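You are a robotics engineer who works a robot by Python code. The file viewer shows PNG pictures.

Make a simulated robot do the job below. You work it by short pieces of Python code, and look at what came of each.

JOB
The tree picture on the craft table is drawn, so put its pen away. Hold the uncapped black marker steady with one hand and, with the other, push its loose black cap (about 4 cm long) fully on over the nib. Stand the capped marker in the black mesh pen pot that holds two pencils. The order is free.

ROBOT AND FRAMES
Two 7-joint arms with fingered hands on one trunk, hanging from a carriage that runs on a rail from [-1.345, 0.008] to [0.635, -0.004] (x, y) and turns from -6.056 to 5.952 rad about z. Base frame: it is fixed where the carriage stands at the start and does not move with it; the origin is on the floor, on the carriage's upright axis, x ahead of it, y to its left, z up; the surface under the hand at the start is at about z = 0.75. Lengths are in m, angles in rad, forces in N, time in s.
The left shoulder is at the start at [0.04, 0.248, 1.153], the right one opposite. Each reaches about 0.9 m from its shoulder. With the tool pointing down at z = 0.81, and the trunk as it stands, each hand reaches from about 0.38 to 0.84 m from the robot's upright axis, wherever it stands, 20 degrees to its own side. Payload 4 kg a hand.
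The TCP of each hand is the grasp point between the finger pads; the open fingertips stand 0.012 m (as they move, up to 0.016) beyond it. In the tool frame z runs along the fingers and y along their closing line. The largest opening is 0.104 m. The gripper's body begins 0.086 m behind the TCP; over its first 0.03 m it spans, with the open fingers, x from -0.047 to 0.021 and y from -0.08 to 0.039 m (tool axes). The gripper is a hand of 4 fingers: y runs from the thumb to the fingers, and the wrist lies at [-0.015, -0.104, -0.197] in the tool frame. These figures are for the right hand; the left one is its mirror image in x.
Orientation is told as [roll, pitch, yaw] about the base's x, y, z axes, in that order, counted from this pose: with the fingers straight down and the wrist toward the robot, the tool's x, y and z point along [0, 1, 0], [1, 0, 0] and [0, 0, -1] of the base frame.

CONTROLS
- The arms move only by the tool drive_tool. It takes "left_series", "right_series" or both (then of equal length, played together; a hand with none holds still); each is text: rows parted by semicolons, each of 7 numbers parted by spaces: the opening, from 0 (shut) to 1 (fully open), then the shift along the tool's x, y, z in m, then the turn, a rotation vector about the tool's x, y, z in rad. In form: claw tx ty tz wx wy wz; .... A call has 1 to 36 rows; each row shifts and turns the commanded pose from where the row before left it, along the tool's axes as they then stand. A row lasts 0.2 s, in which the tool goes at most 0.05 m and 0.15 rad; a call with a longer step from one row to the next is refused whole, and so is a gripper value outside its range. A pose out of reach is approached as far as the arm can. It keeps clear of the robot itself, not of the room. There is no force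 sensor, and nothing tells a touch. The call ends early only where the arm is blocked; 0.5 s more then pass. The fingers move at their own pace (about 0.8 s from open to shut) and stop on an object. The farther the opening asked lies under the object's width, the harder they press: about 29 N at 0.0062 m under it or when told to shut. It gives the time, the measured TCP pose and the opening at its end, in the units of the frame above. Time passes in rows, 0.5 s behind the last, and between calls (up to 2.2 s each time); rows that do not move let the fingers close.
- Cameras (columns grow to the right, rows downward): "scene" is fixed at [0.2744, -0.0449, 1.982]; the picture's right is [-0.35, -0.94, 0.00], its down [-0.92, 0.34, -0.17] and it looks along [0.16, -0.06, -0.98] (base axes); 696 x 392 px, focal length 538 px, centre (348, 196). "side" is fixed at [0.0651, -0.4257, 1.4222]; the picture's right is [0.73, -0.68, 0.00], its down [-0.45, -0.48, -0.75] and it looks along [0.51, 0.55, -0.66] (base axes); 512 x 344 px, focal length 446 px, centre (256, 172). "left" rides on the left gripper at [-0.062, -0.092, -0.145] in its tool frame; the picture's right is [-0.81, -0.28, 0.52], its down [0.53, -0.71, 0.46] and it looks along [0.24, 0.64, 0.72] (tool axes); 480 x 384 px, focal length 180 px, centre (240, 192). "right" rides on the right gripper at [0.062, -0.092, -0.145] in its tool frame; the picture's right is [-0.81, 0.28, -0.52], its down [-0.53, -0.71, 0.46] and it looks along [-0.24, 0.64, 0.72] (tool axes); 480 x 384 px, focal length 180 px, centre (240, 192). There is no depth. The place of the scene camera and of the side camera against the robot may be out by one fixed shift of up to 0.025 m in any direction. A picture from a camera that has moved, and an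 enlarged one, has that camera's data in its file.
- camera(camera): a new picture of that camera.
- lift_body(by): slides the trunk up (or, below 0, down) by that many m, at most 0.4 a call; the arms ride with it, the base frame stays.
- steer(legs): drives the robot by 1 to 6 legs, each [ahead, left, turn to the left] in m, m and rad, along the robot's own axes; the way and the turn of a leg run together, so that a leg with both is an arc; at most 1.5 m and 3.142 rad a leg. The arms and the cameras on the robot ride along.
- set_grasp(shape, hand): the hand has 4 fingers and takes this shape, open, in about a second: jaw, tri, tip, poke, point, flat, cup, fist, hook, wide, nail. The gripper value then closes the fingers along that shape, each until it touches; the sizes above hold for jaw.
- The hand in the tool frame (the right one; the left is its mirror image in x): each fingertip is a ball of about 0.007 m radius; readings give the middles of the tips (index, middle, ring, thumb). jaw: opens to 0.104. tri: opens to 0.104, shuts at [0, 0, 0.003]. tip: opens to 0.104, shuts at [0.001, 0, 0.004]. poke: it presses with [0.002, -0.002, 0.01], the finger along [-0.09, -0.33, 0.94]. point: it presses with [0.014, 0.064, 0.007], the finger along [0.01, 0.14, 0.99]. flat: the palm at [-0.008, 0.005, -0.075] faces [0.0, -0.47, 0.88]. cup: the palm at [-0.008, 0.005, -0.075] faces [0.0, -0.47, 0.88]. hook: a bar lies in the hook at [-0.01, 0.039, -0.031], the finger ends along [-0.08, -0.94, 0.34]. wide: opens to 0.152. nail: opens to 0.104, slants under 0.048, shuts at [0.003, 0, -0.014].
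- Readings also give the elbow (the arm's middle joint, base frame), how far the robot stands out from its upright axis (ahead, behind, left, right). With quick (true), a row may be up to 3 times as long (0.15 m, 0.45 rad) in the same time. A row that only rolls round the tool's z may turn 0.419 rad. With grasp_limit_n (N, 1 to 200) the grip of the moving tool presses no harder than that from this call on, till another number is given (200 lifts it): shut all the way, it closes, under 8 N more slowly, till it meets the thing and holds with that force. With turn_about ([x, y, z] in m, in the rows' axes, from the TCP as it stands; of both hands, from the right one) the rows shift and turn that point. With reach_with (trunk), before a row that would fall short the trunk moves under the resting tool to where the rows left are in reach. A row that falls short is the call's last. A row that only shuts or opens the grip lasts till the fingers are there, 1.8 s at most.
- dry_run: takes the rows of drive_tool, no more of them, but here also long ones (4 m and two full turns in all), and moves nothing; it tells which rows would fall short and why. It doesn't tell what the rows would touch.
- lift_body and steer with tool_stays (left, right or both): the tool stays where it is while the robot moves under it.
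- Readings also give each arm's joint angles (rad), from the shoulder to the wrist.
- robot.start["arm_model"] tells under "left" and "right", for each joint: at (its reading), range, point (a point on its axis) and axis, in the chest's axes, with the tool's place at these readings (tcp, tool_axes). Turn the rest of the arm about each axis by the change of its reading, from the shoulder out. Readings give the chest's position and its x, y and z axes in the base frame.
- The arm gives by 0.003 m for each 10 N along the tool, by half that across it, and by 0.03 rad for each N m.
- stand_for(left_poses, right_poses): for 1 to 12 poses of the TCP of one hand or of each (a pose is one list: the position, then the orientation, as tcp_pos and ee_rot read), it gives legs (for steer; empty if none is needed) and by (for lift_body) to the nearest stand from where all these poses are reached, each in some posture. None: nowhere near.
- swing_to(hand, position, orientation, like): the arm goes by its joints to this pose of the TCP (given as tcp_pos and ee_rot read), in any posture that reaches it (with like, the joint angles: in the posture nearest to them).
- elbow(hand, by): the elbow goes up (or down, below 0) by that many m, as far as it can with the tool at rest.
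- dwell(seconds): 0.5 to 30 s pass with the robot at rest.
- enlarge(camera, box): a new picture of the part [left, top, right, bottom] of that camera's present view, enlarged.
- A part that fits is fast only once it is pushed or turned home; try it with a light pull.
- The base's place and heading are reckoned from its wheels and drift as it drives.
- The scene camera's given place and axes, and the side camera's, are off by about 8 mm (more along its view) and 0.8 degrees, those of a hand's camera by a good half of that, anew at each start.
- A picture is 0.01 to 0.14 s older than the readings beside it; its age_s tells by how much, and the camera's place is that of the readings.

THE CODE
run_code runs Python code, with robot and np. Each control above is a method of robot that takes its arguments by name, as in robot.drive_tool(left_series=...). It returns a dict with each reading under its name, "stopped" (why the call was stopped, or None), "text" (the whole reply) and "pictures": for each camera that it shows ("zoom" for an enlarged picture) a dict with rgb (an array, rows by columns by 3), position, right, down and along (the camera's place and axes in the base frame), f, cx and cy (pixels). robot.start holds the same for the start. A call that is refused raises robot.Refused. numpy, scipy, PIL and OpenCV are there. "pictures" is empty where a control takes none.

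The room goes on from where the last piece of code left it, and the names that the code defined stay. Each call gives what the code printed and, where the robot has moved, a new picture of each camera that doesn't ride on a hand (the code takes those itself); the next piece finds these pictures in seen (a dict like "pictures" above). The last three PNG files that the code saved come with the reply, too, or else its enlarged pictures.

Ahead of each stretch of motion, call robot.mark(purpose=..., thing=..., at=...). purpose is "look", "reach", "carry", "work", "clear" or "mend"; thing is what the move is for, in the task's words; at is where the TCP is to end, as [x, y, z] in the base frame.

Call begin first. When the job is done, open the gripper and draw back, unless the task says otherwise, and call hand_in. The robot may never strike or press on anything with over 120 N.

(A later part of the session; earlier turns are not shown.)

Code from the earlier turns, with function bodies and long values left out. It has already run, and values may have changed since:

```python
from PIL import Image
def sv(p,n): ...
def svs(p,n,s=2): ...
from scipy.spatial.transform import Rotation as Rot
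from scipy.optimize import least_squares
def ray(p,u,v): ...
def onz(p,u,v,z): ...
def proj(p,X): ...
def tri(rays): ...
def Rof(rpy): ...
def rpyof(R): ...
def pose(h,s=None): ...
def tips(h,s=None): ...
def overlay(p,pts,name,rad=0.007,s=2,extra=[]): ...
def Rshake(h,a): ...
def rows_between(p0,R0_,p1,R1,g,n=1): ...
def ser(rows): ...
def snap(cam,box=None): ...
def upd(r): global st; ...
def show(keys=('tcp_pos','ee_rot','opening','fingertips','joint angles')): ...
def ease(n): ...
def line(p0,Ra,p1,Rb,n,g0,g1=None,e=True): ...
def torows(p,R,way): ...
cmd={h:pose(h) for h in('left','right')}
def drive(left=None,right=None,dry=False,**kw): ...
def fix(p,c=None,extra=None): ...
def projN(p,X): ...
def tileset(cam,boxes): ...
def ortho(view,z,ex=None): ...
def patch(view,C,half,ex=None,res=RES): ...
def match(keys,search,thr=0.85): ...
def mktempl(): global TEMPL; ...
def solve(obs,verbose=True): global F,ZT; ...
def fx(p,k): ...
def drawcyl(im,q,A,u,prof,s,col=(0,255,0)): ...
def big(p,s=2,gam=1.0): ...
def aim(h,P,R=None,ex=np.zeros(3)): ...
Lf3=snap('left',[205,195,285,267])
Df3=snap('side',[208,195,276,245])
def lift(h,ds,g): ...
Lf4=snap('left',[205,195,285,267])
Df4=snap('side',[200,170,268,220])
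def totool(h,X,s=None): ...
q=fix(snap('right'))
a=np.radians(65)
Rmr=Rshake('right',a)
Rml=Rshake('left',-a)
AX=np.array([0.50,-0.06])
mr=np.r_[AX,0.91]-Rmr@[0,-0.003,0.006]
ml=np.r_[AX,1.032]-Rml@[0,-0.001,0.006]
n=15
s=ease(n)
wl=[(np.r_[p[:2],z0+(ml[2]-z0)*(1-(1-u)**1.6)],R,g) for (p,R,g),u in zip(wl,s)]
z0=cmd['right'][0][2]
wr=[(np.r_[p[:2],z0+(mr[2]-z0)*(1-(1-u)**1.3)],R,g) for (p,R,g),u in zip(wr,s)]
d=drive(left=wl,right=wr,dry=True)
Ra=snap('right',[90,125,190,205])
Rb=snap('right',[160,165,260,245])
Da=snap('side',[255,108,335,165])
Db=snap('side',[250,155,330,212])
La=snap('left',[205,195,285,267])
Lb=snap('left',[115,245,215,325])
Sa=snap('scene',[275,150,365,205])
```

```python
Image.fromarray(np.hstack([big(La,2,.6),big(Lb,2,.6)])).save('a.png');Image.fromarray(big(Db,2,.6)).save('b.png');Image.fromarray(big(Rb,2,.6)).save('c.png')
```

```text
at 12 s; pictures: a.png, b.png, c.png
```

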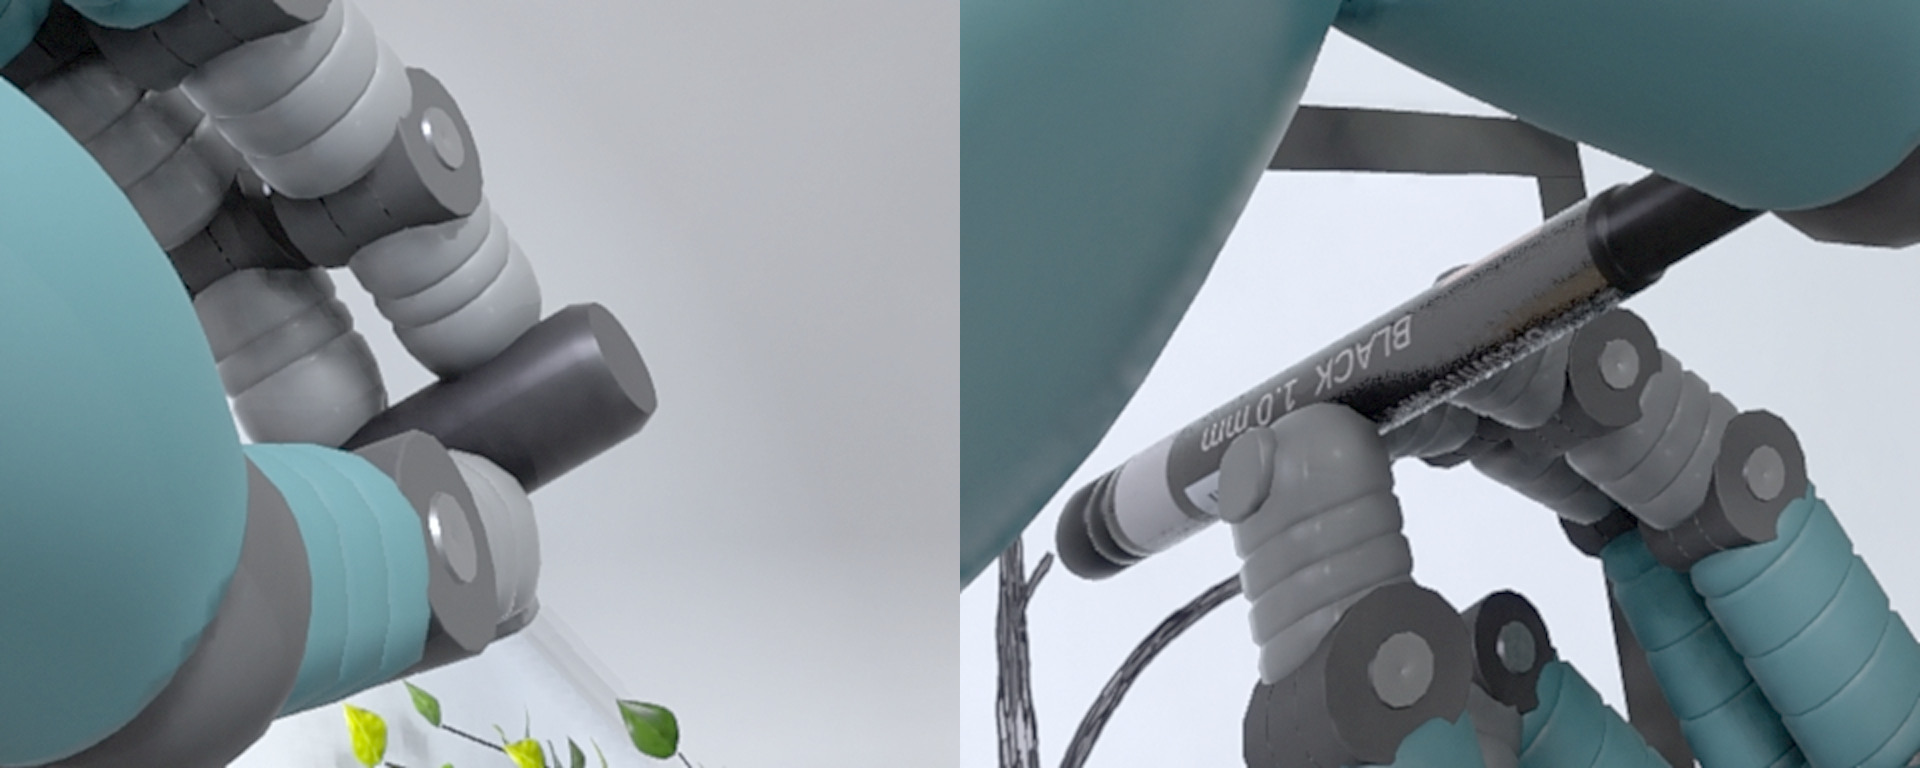

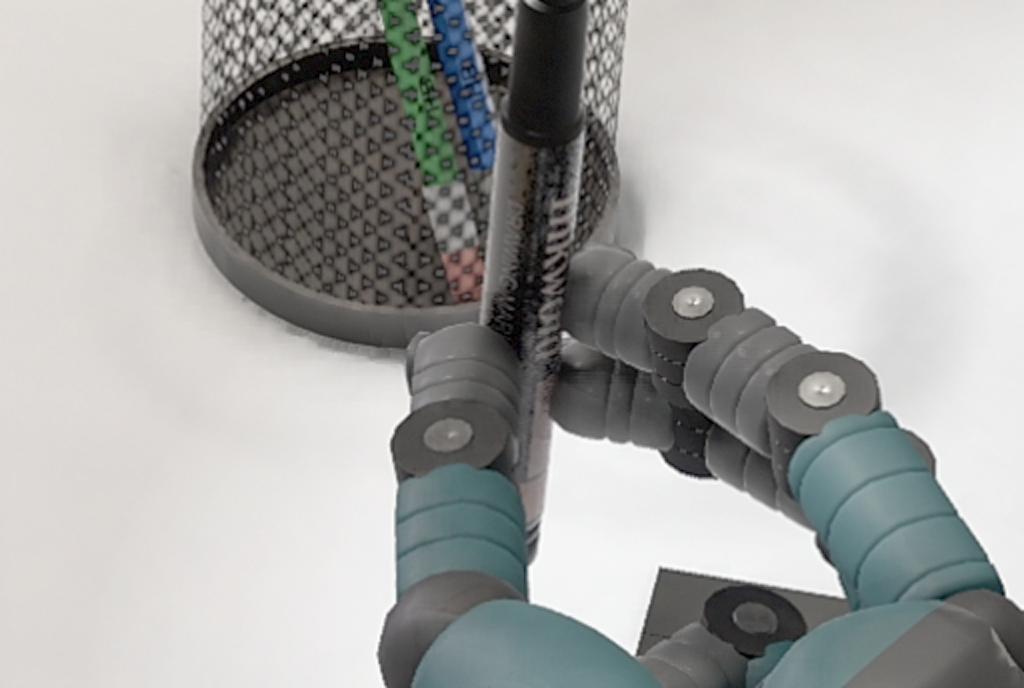

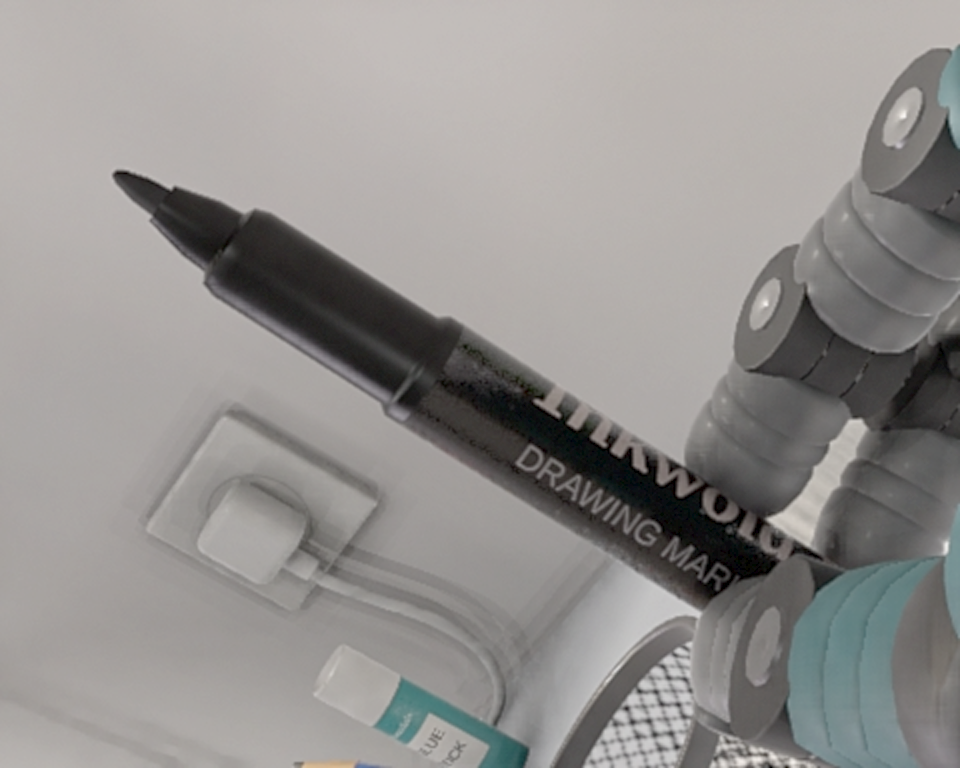

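```python
def axis(x): 
    u=np.array([x[3],x[4],1.]);return x[:3],u/np.linalg.norm(u)
# cap: origin mouth, t up ; marker: origin nib tip, t up (body at negative t)
def fit(pts,lines=(),x0=None,verbose=True):
    cams=['left','right','side','scene']
    def res(x):
        r=[];sh={c:x[10+3*i:13+3*i] for i,c in enumerate(cams)}
        for p,o,t,uv,s in pts:
            A,u=axis(x[:5] if o=='c' else x[5:10]);q=fix(p,extra=np.r_[0,0,0,sh[p['cam']]]);X=A+u*t
            r+=list((proj(q,X)-np.array(uv)/2)*((X-q['position'])@q['along'])/q['f']/s)
        for p,o,uv,s in lines:   # a pixel that lies on the axis' picture
            A,u=axis(x[:5] if o=='c' else x[5:10]);q=fix(p,extra=np.r_[0,0,0,sh[p['cam']]]);O_,d=ray(q,uv[0]/2,uv[1]/2)
            n=np.cross(d,u);r.append((O_-A)@n/np.linalg.norm(n)/s)
        return np.r_[r,x[10:]/0.0015]
    s=least_squares(res,np.r_[x0,np.zeros(12)],x_scale=1e-3)
    cov=np.linalg.inv(s.jac.T@s.jac);x=s.x
    if verbose:
        print('cap',x[:5],'marker',x[5:10]);print('res',s.fun.round(1))
        J=np.zeros((5,22));J[:,:5]=np.eye(5);J[:,5:10]=-np.eye(5);print('cap-marker',x[:5]-x[5:10],'+-',np.sqrt(np.diag(J@cov@J.T)))
    return x
def drawfit(p,x,name=None,s=2,gam=.6):
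    i=['left','right','side','scene'].index(p['cam']);q=fix(p,extra=np.r_[0,0,0,x[10+3*i:13+3*i]]);im=big(p,s,gam)
    drawcyl(im,q,*axis(x[:5]),[(0,.0063),(0,.00495),(.039,.0061),(.041,.0051)],s)
    drawcyl(im,q,*axis(x[5:10]),[(0,.0002),(-.0047,.0017),(-.0128,.0044),(-.0355,.0055),(-.119,.0055)],s,(255,60,60))
    if name: Image.fromarray(im).save(name)
    return im
pts=[(Ra,'c',0,(606.5,442),.00012),(Ra,'c',.041,(141,170),.0004),(Da,'c',.041,(524,128),.00012),(Da,'c',0,(512.5,381),.00025),(La,'c',.041,(623,359),.00012),(Sa,'c',.041,(605,252),.0002),
     (Ra,'m',0,(786,558),.00012),(Da,'m',0,(504,488),.00015),(Rb,'m',0,(113,174),.00012),(Rb,'m',-.0355,(425,370),.0003),(Db,'m',-.0355,(541,125),.0004),(Lb,'m',-.0355,(1627-960,241),.0004),(Lb,'m',-.1195,(1082-960,538),.0007)]
lines=[(Rb,'m',(234,248),.00012),(Rb,'m',(408,358),.00012),(Rb,'m',(600,481),.0002),(Da,'m',(491,590),.00012),(Da,'m',(485,665),.00012),(Db,'m',(537,180),.00015),(Db,'m',(527,290),.0002),
       (Lb,'m',(1145-960,500),.00015),(Lb,'m',(1600-960,256),.00015),(Lb,'m',(1690-960,207),.0002)]
x=fit(pts,lines,[.5,-.06,1.01,0,0,.5,-.06,.99,0,0])
A,u=axis(x[:5]);print('cap in tool',totool('left',A-x[10:13]),totool('left',A+u*.041-x[10:13]))
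A,u=axis(x[5:10]);print('marker in tool',totool('right',A-x[13:16]),totool('right',A-u*.08-x[13:16]))
drawfit(Ra,x,'a.png');drawfit(Da,x,'b.png');Image.fromarray(np.hstack([drawfit(Lb,x),drawfit(Rb,x)])).save('c.png')
```

```text
cap [ 0.5015 -0.0615  1.0076 -0.0382  0.0026] marker [ 0.5015 -0.061   0.9892 -0.0094 -0.0329]
res [-0.1  0.2  1.7  1.6 -0.1 -0.9  0.5  0.2  0.5  0.7 -0.   0.1 -0.5 -1.4 -1.5  1.7  0.3 -1.4  1.9  1.3  0.7 -2.  -2.4  0.9  2.9 -1.9  0.6  1.1  0.3 -1.5  0.2
 -0.   0.7 -1.2  1.2  0.9  0.8 -1.8 -0.6  0.5  1.5  0.6 -0.7  0.   0.2 -0.6  0.2 -0.1]
cap-marker [ 0.0001 -0.0004  0.0184 -0.0288  0.0355] +- [0.0003 0.0002 0.0002 0.0092 0.0069]
cap in tool [ 0.0209 -0.0007  0.0042] [-0.0201 -0.002   0.0036]
marker in tool [ 0.0762 -0.0019  0.0039] [-0.0037 -0.0027  0.0066]
at 12 s; pictures: a.png, b.png, c.png
```

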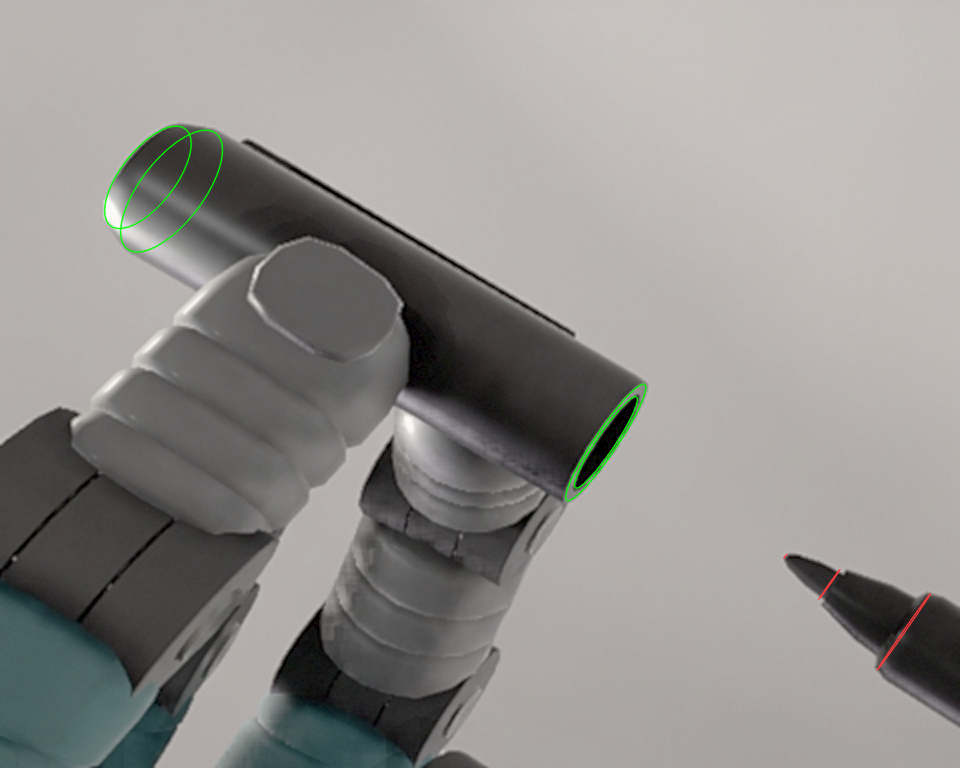

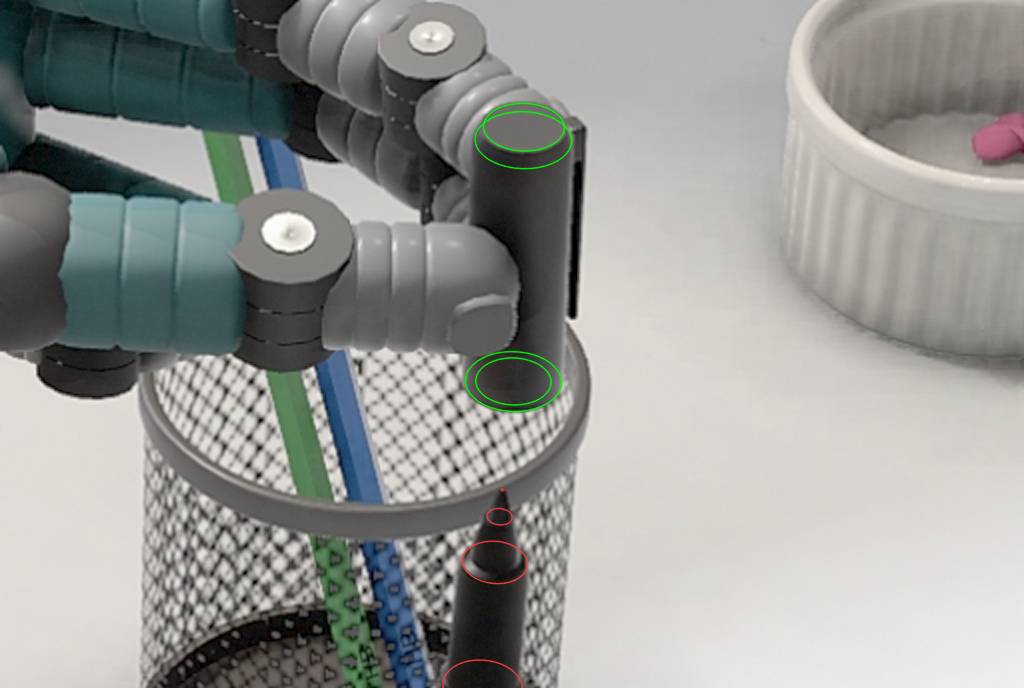

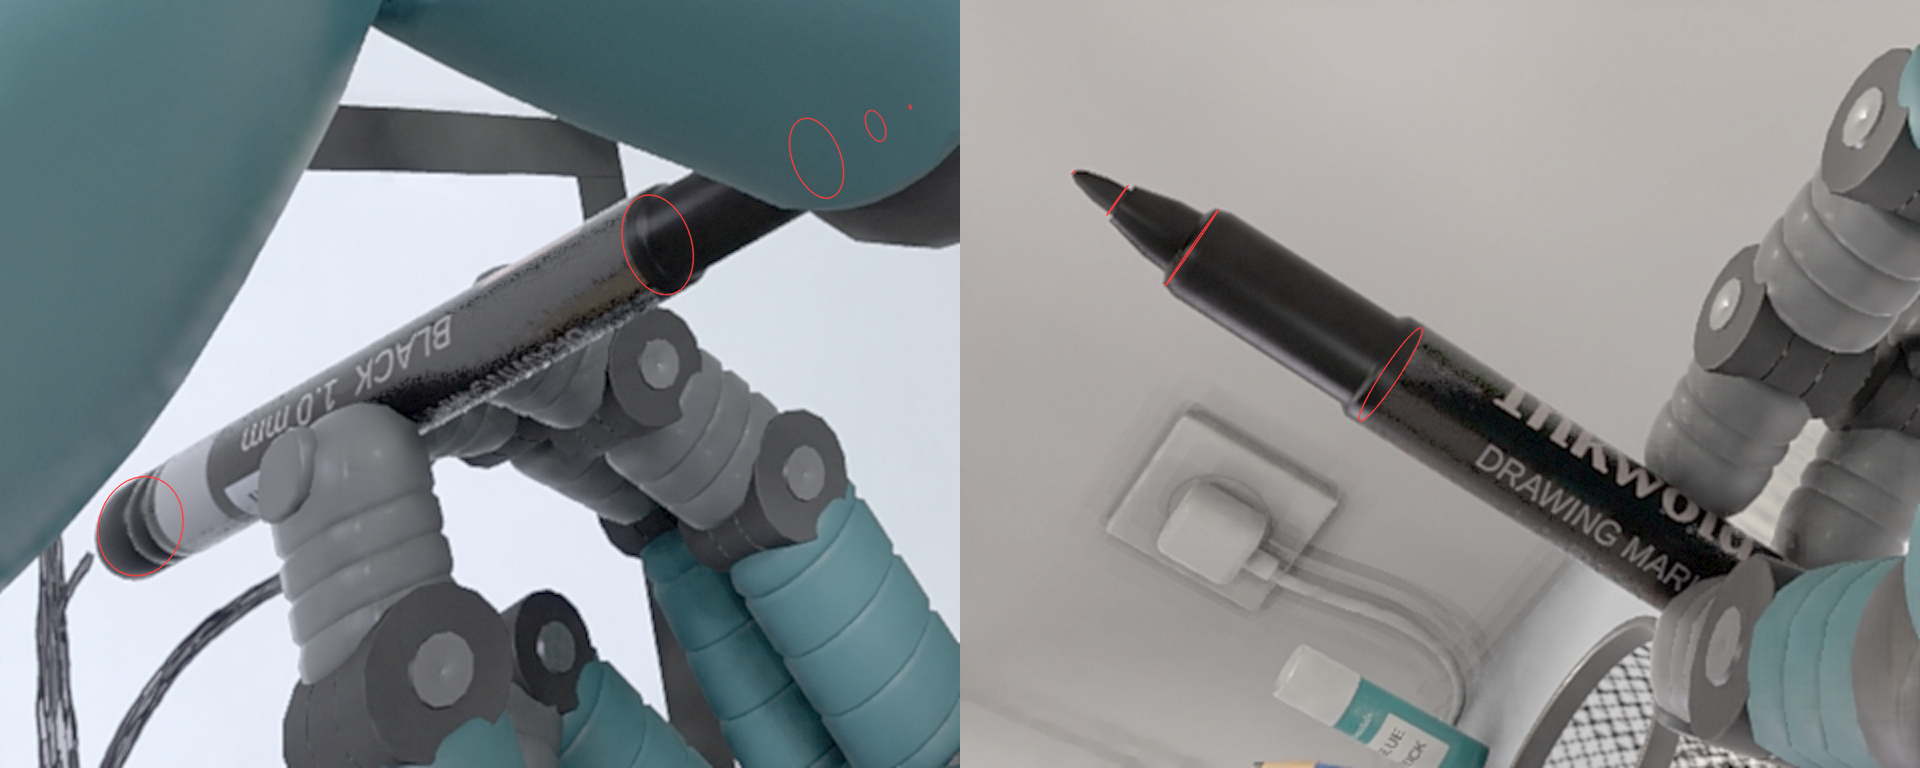

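```python
def capmove(x,ts,g=0,fr=None,bias=np.zeros(3)):
    Ac,uc=axis(x[:5]);Am,um=axis(x[5:10])
    w=np.cross(uc,um);p0,Rc=cmd['left'];pm=pose('left')[0]+x[10:13];way=[]
    for i,t in enumerate(ts):
        f=1 if fr is None else fr[min(i,len(fr)-1)]
        dR=Rot.from_rotvec(w*f).as_matrix();M=Am+um*t+bias
        t0=(Ac-Am)@um;off=Ac-(Am+um*t0);M=M+off*(1-f)
        way.append((p0+(M+dR@(pm-Ac))-pm,dR@Rc,g))
    return way
robot.mark(purpose='work',thing='black cap onto the black marker',at=[0.5,-0.055,1.003])
r=drive(left=capmove(x,[.013,.005,-.003,-.008],fr=[.5,1]))
show(('tcp_pos','fingertips'))
Ra=snap('right',[125,145,225,225]);Rb=snap('right',[160,165,260,245]);Da=snap('side',[255,118,335,175]);Db=snap('side',[250,155,330,212])
La=snap('left',[205,195,285,267]);Lb=snap('left',[105,240,215,328]);Sa=snap('scene',[275,150,365,205])
Image.fromarray(big(Ra,2,.6)).save('a.png');Image.fromarray(big(Da,2,.5)).save('b.png');Image.fromarray(np.hstack([big(La,2,.6),big(Lb,2,.6)])).save('c.png')
```

```text
left pos [ 0.5002 -0.0523  1.0046] err [ 0.0012  0.0019 -0.0012] roterr [ 0.0023  0.001  -0.0009] open 0.0034
t 13.7 stopped None
t 13.7 stopped None
  left tcp_pos [0.5002, -0.0523, 1.0046]
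  left fingertips [[-0.0094, 0.0077, 0.004], [0.0099, 0.0079, 0.0039], [0.0242, -0.0035, -0.0661], [0.0002, -0.0118, 0.0028]]
  right tcp_pos [0.5013, -0.0673, 0.9121]
  right fingertips [[0.0081, 0.009, 0.0043], [-0.0101, 0.0079, 0.0043], [-0.0251, -0.0034, -0.0658], [-0.0004, -0.0121, 0.0014]]
at 14 s; pictures: scene, side, a.png, b.png, c.png
```

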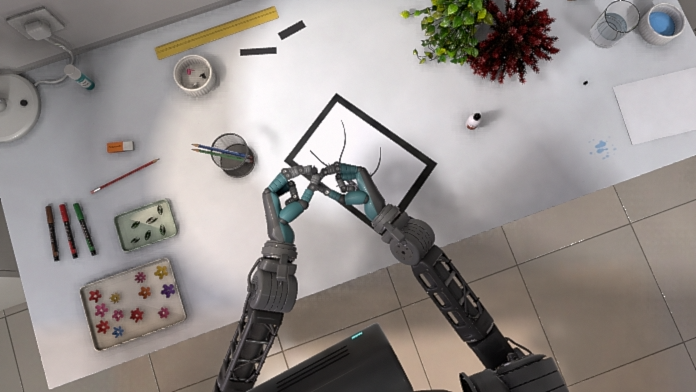

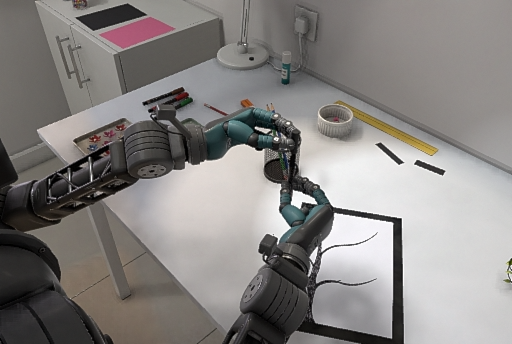

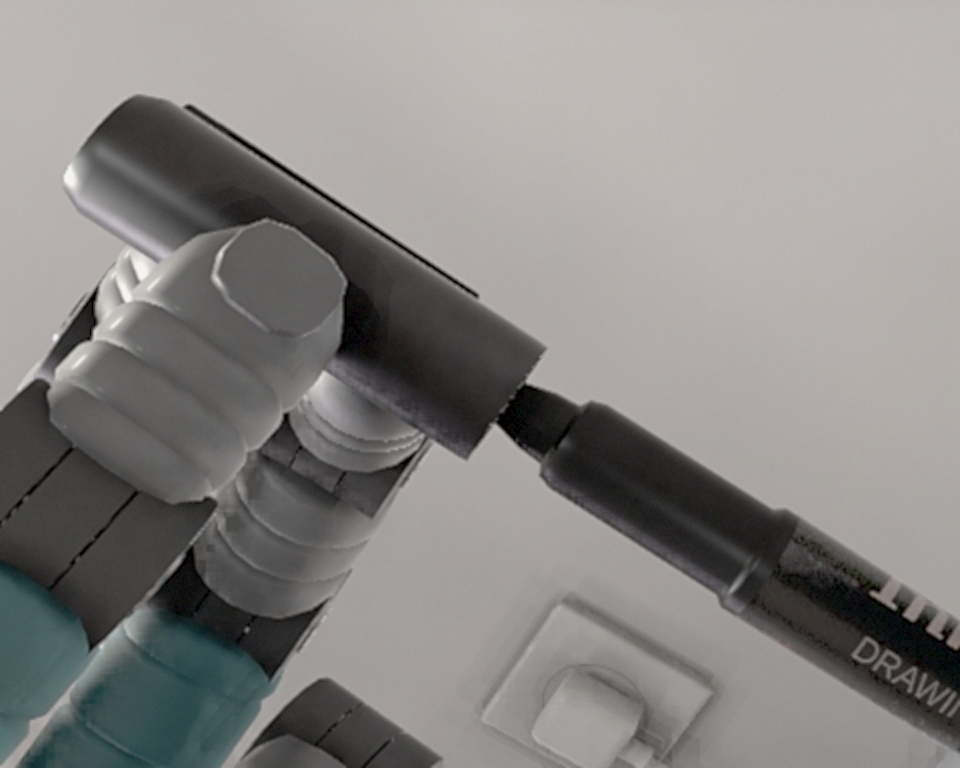

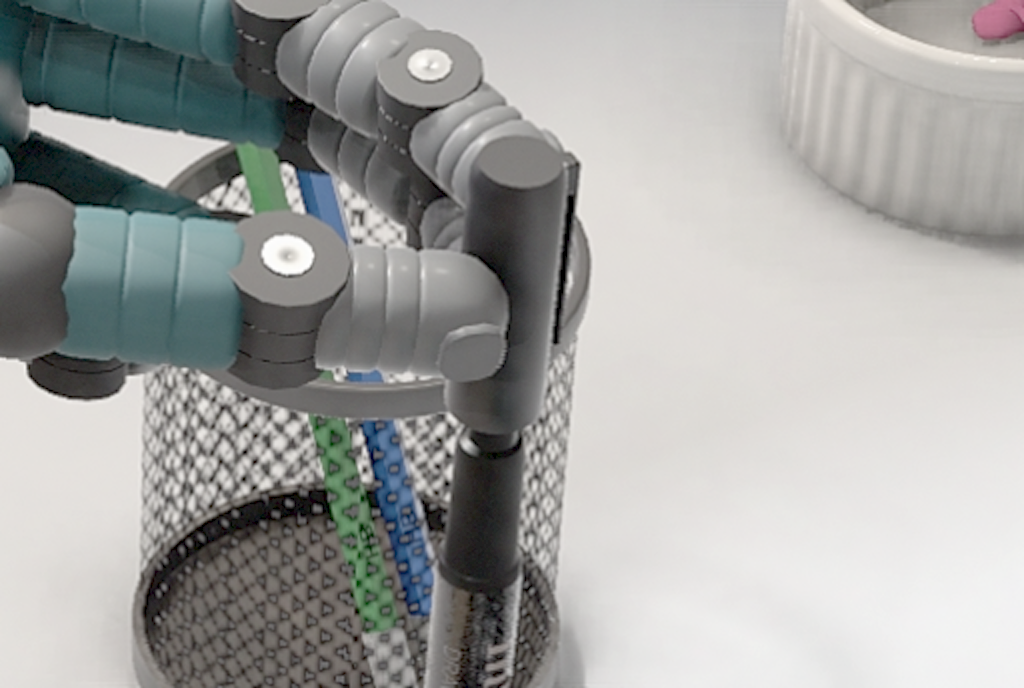

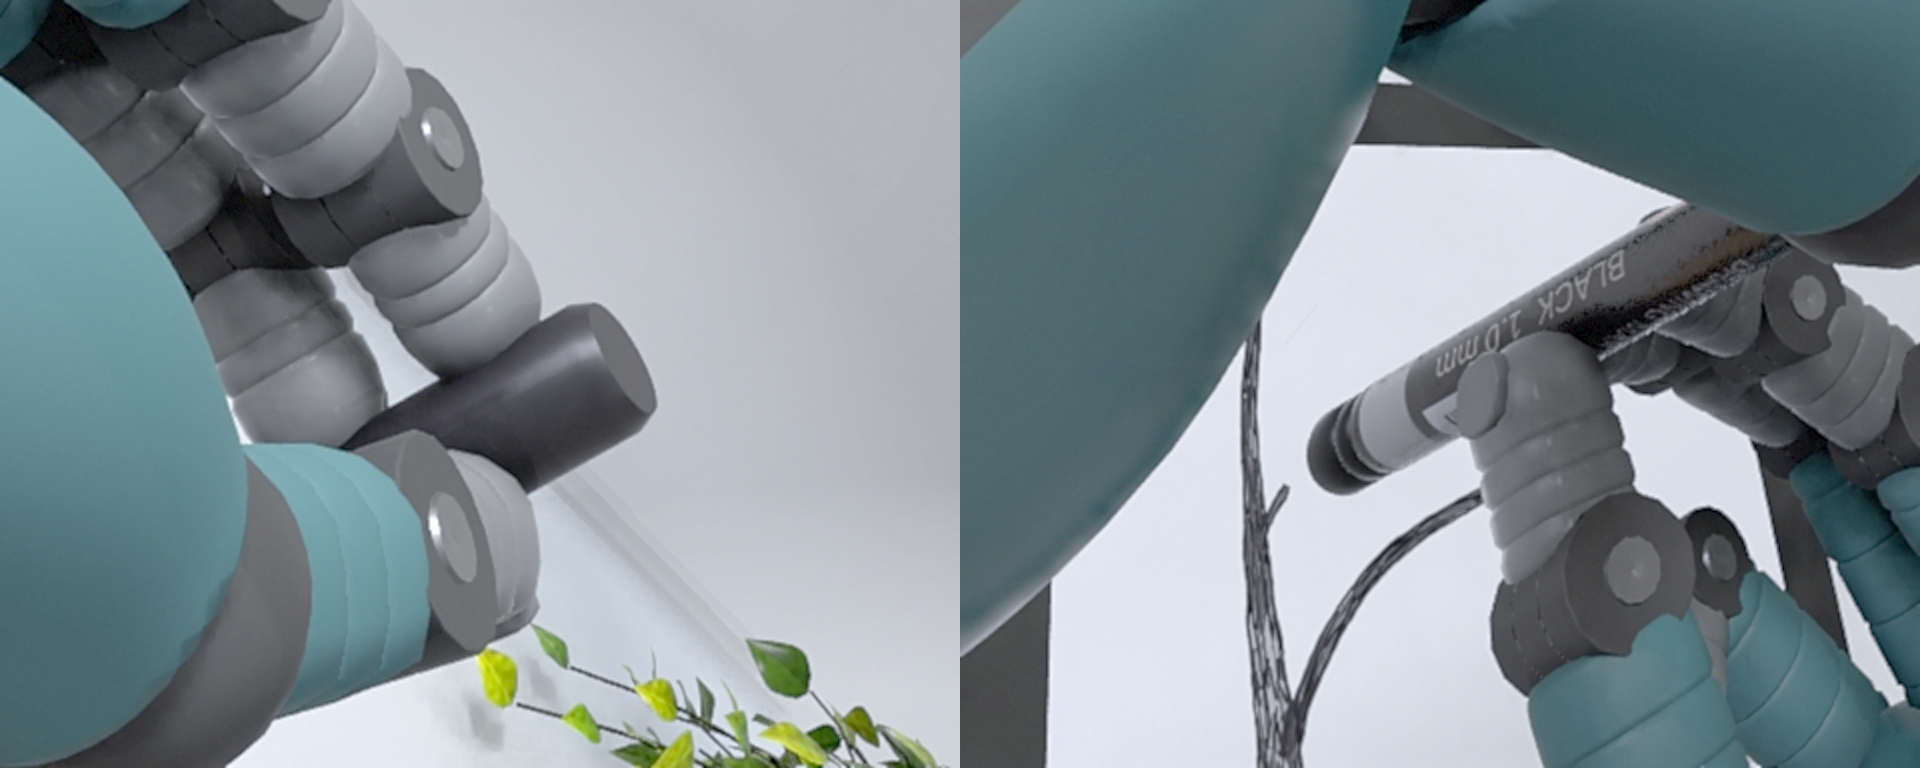

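```python
def remap(pold,pnew,uv):
    k=pnew['f']/pold['f'];return (2*(pnew['cx']+(uv[0]/2-pold['cx'])*k),2*(pnew['cy']+(uv[1]/2-pold['cy'])*k))
old=pts;oldl=lines;new={'right':Ra,'side':Da}
mp=[(new[p['cam']],o,t,remap(p,new[p['cam']],uv),s) for p,o,t,uv,s in old if o=='m' and p['cam'] in new]
ml_=[(new[p['cam']],o,remap(p,new[p['cam']],uv),s) for p,o,uv,s in oldl if p['cam'] in new]
Image.fromarray(big(Sa,2,.6)).save('c.png')
pts2=mp+[(Ra,'c',0,(506.5,403.5),.0001),(Ra,'c',.041,(103,143),.0003),(Da,'c',.041,(520,162),.00012),(Da,'c',0,(493.5,403.5),.0002),(La,'c',.041,(623,359),.00012),(Lb,'m',-.1195,(1334-960,453),.0007)]
lines2=ml_+[(Lb,'m',(1395-960,418),.0002),(Lb,'m',(1660-960,277),.0003)]
x2=fit(pts2,lines2,x[:10])
Ac,uc=axis(x2[:5]);Am,um=axis(x2[5:10]);t0=(Ac-Am)@um;print('depth',t0,'offset',Ac-Am-um*t0,'tilt',uc-um)
drawfit(Ra,x2,'a.png');drawfit(Da,x2,'b.png',gam=.5)
```

```text
cap [ 0.5013 -0.0604  0.9831 -0.0044 -0.031 ] marker [ 0.5016 -0.0608  0.9894 -0.0078 -0.0287]
res [-0.1 -1.  -2.1  0.8  0.7 -1.   1.2  0.6  0.7 -2.  -0.6  0.5  0.1  1.4  0.4 -0.4  1.5  0.5  0.   0.4  1.  -0.1  0.5  0.5 -0.3 -0.9  0.5 -0.   0.5 -1.3  3.
  1.  -1.  -0.6 -0.7  0.6  0.7 -0.3  0.4 -0.1  0.   0.   0. ]
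cap-marker [-0.0002  0.0004 -0.0062  0.0034 -0.0023] +- [0.0003 0.0002 0.0001 0.0092 0.0072]
depth -0.006234587113506475 offset [-0.0003  0.0002  0.    ] tilt [ 0.0034 -0.0023 -0.    ]
at 14 s; pictures: c.png, a.png, b.png
```

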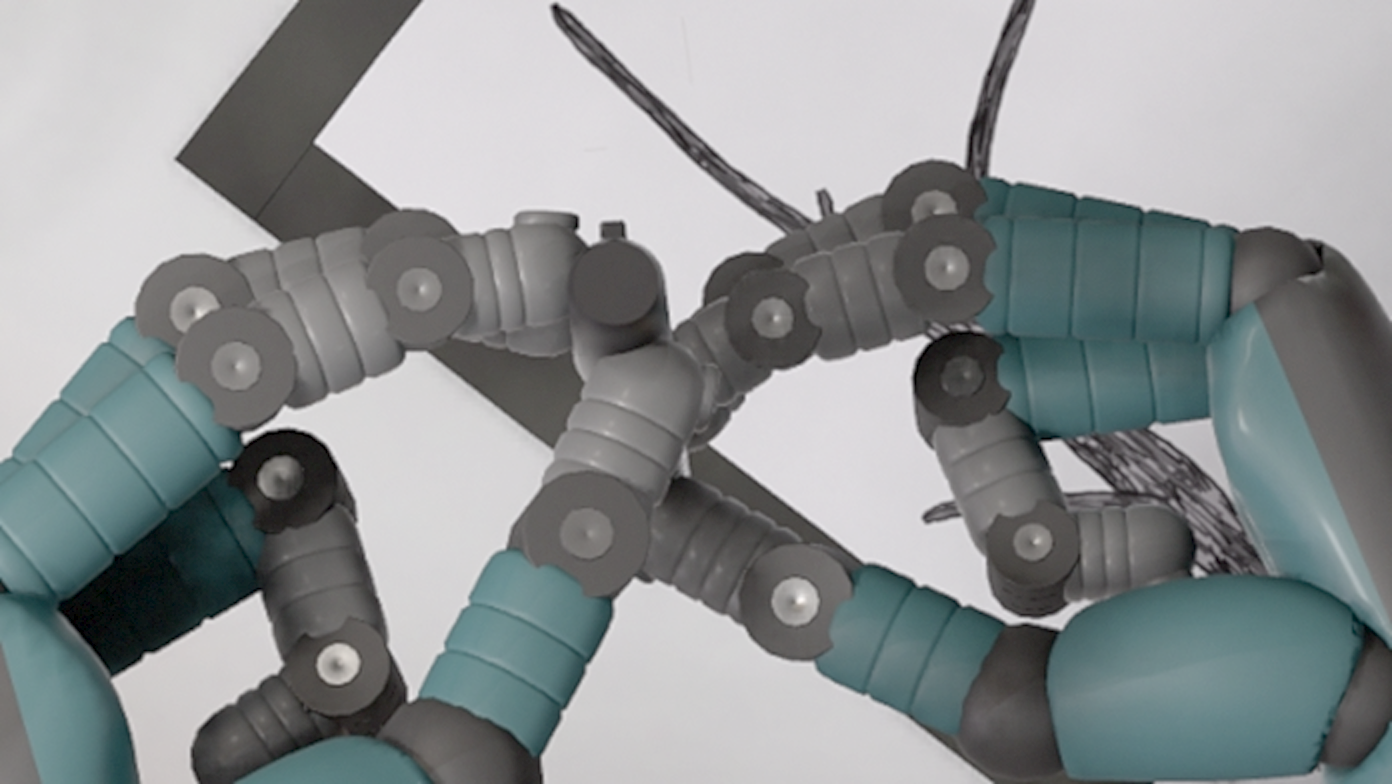

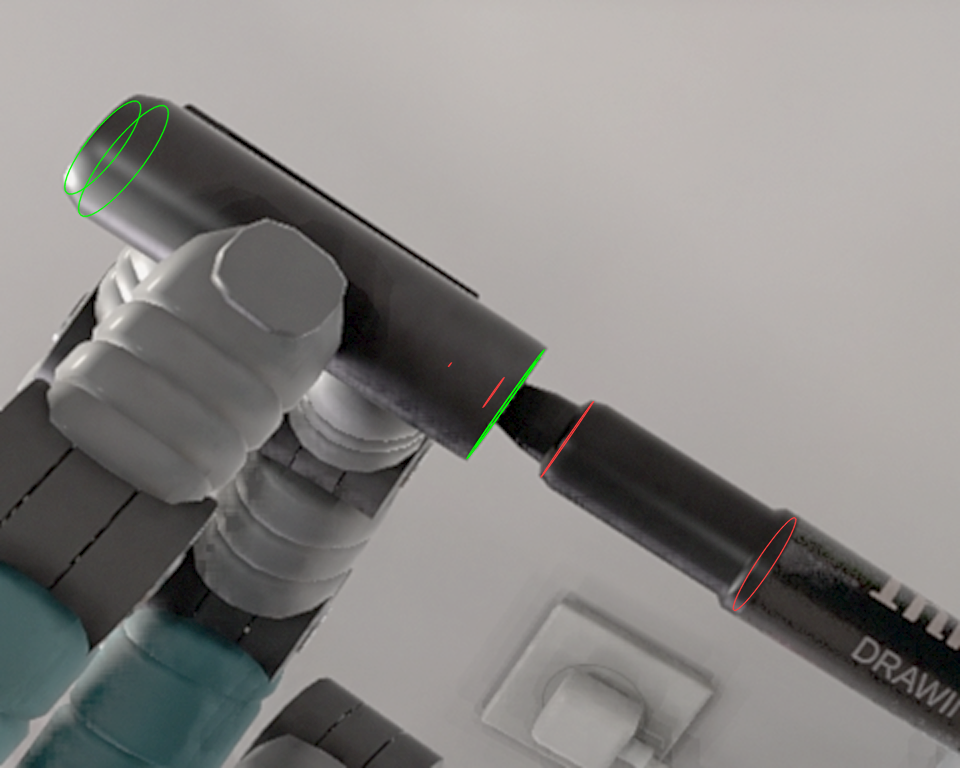

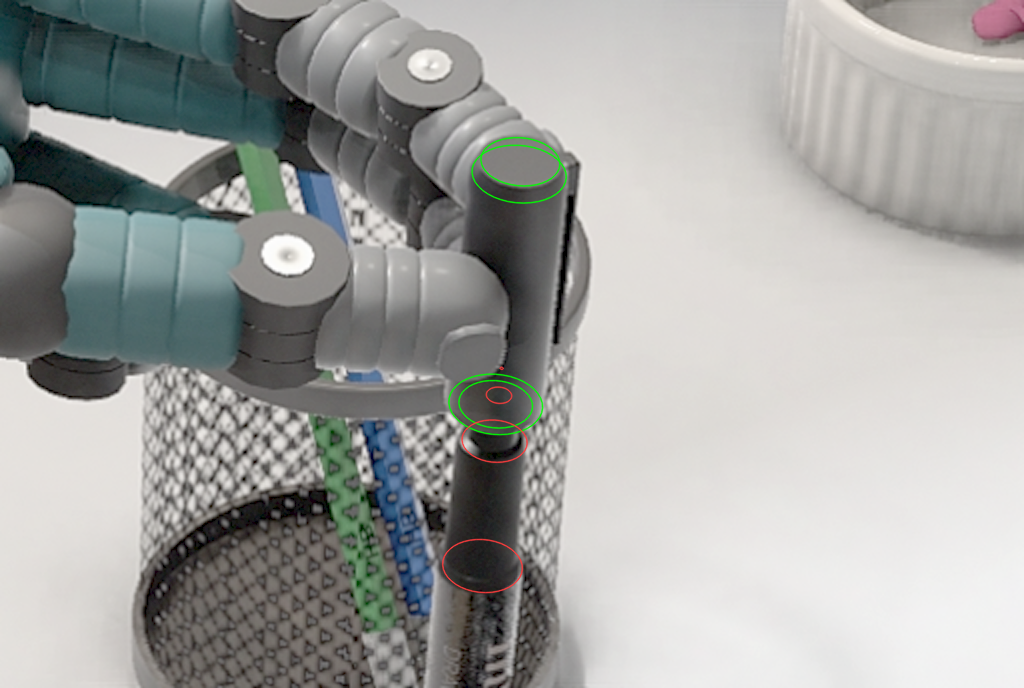

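```python
robot.mark(purpose='work',thing='black cap onto the black marker',at=[0.5,-0.052,0.99])
UM=um.copy();p0,Rc=cmd['left'];b=np.array([0.0002,-0.0001,0])
r=drive(left=[(p0+b-UM*d,Rc,0) for d in(.004,.007,.010,.014)])
show(('tcp_pos','fingertips'))
Ra=snap('right',[140,155,240,235]);Da=snap('side',[255,125,335,182]);La=snap('left',[205,195,285,267])
Image.fromarray(big(Ra,2,.6)).save('a.png');Image.fromarray(big(Da,2,.5)).save('b.png');Image.fromarray(big(La,2,.6)).save('c.png')
```

```text
left pos [ 0.5018 -0.0535  0.99  ] err [ 0.0025  0.0004 -0.0018] roterr [ 0.0023  0.001  -0.0009] open 0.0039
t 15.0 stopped None
t 15.0 stopped None
  left tcp_pos [0.5018, -0.0535, 0.99]
  left fingertips [[-0.0085, 0.008, 0.0042], [0.0088, 0.0075, 0.0028], [0.0242, -0.0035, -0.0661], [0.0012, -0.0114, 0.0033]]
  right tcp_pos [0.5014, -0.0674, 0.9125]
  right fingertips [[0.0081, 0.009, 0.0043], [-0.0101, 0.0079, 0.0043], [-0.0251, -0.0034, -0.0658], [-0.001, -0.0112, 0.0026]]
at 15 s; pictures: scene, side, a.png, b.png, c.png
```

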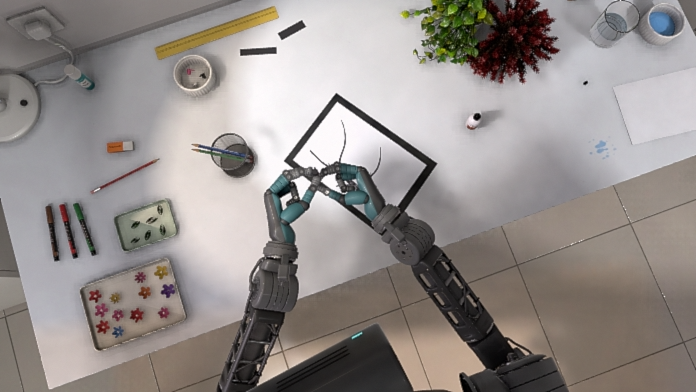

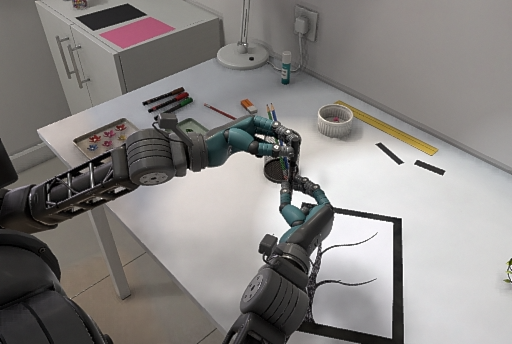

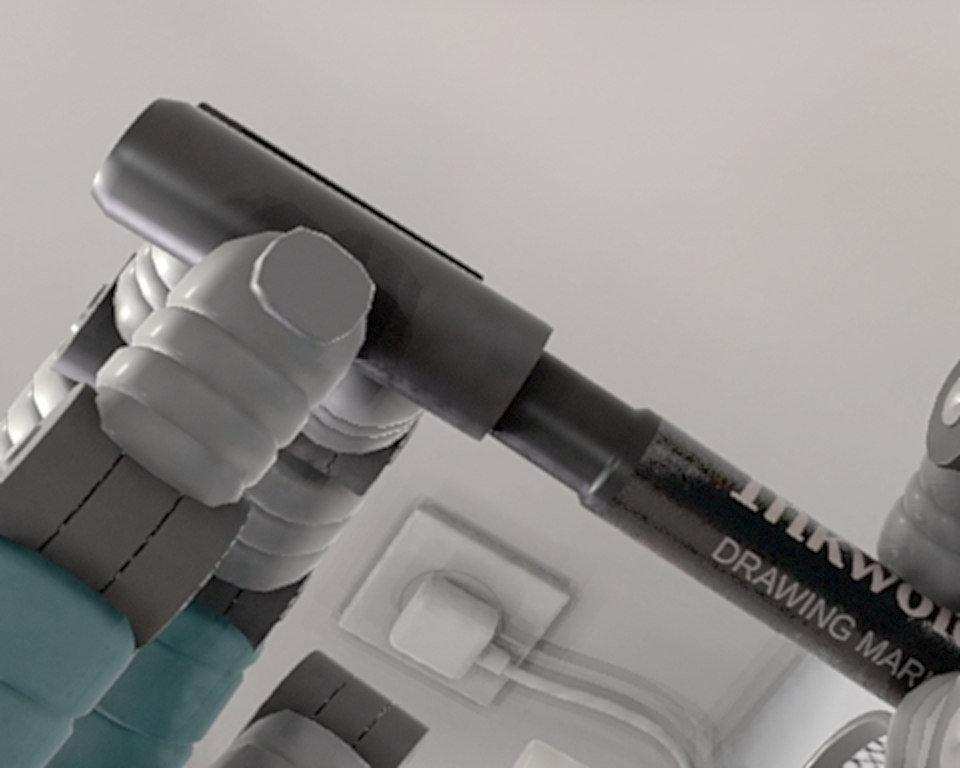

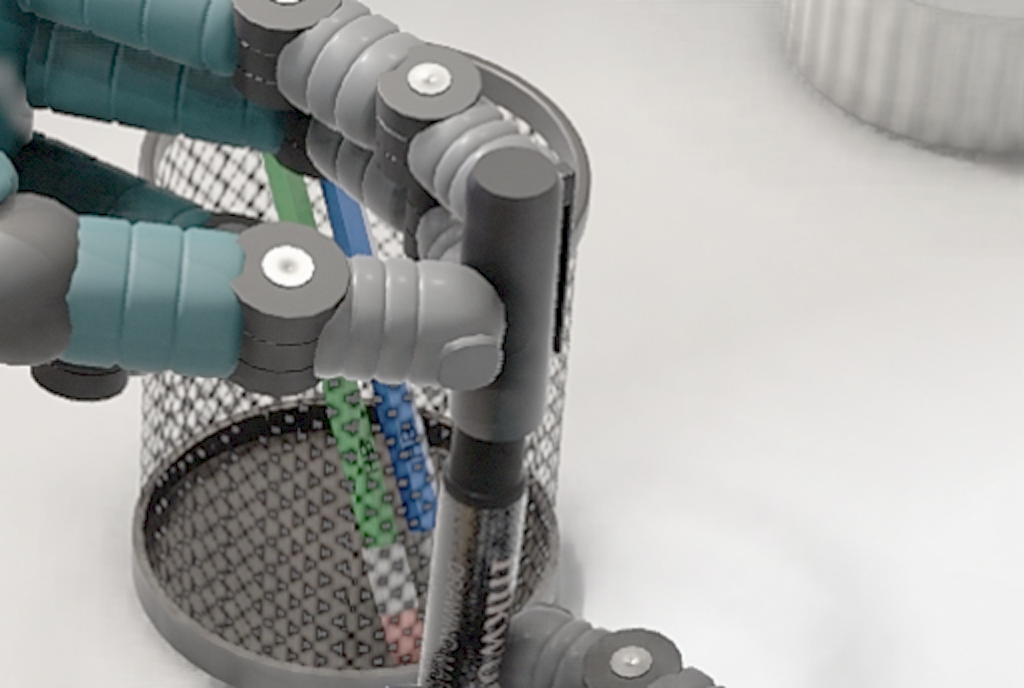

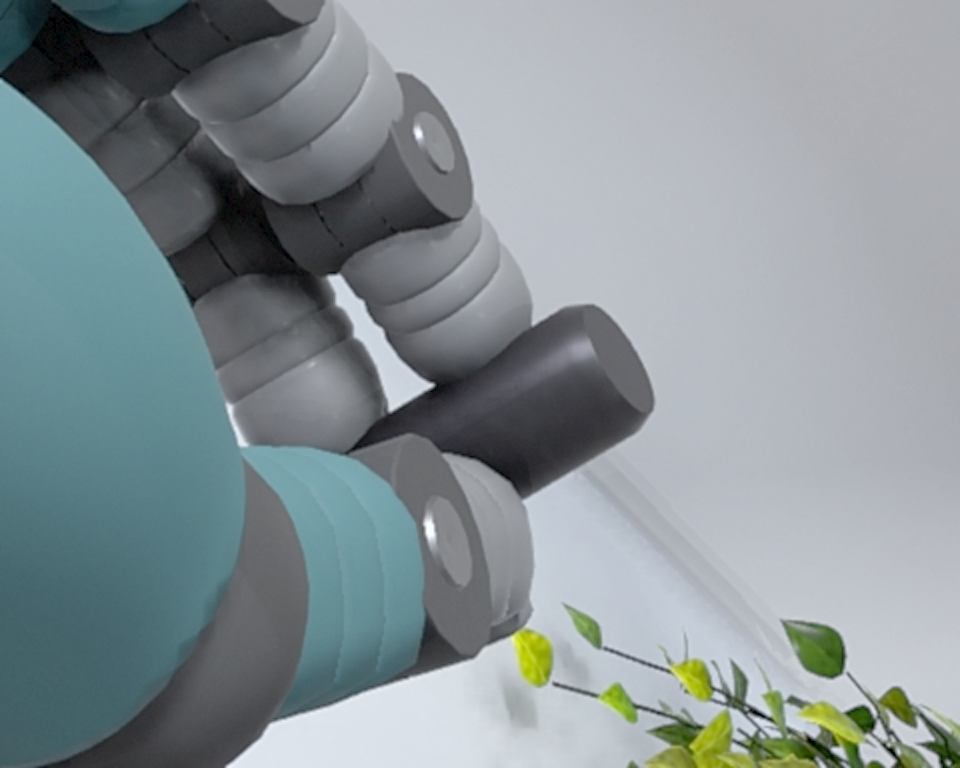

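```python
robot.mark(purpose='work',thing='black cap onto the black marker',at=[0.5,-0.052,0.976])
p0,Rc=cmd['left'];b=np.array([-0.0003,0.0003,0])
r=drive(left=[(p0+b-UM*d,Rc,0) for d in(.004,.008,.011,.0135,.0155,.017)])
show(('tcp_pos','fingertips'))
Ra=snap('right',[150,160,250,240]);Da=snap('side',[255,130,335,187]);La=snap('left',[205,195,285,267])
Image.fromarray(big(Ra,2,.6)).save('a.png');Image.fromarray(big(Da,2,.5)).save('b.png');Image.fromarray(big(La,2,.6)).save('c.png')
```

```text
left pos [ 0.4979 -0.0526  0.9756] err [-0.0012  0.0005  0.0008] roterr [-0.0001 -0.0034 -0.0018] open 0.0038
t 16.6 stopped None
t 16.6 stopped None
  left tcp_pos [0.4979, -0.0526, 0.9756]
  left fingertips [[-0.0085, 0.008, 0.0042], [0.0088, 0.0075, 0.0028], [0.0242, -0.0035, -0.0661], [0.0012, -0.0114, 0.0033]]
  right tcp_pos [0.4996, -0.0656, 0.9108]
  right fingertips [[0.0072, 0.0075, 0.0026], [-0.0101, 0.0079, 0.0043], [-0.0251, -0.0034, -0.0658], [-0.001, -0.0112, 0.0026]]
at 17 s; pictures: scene, side, a.png, b.png, c.png
```

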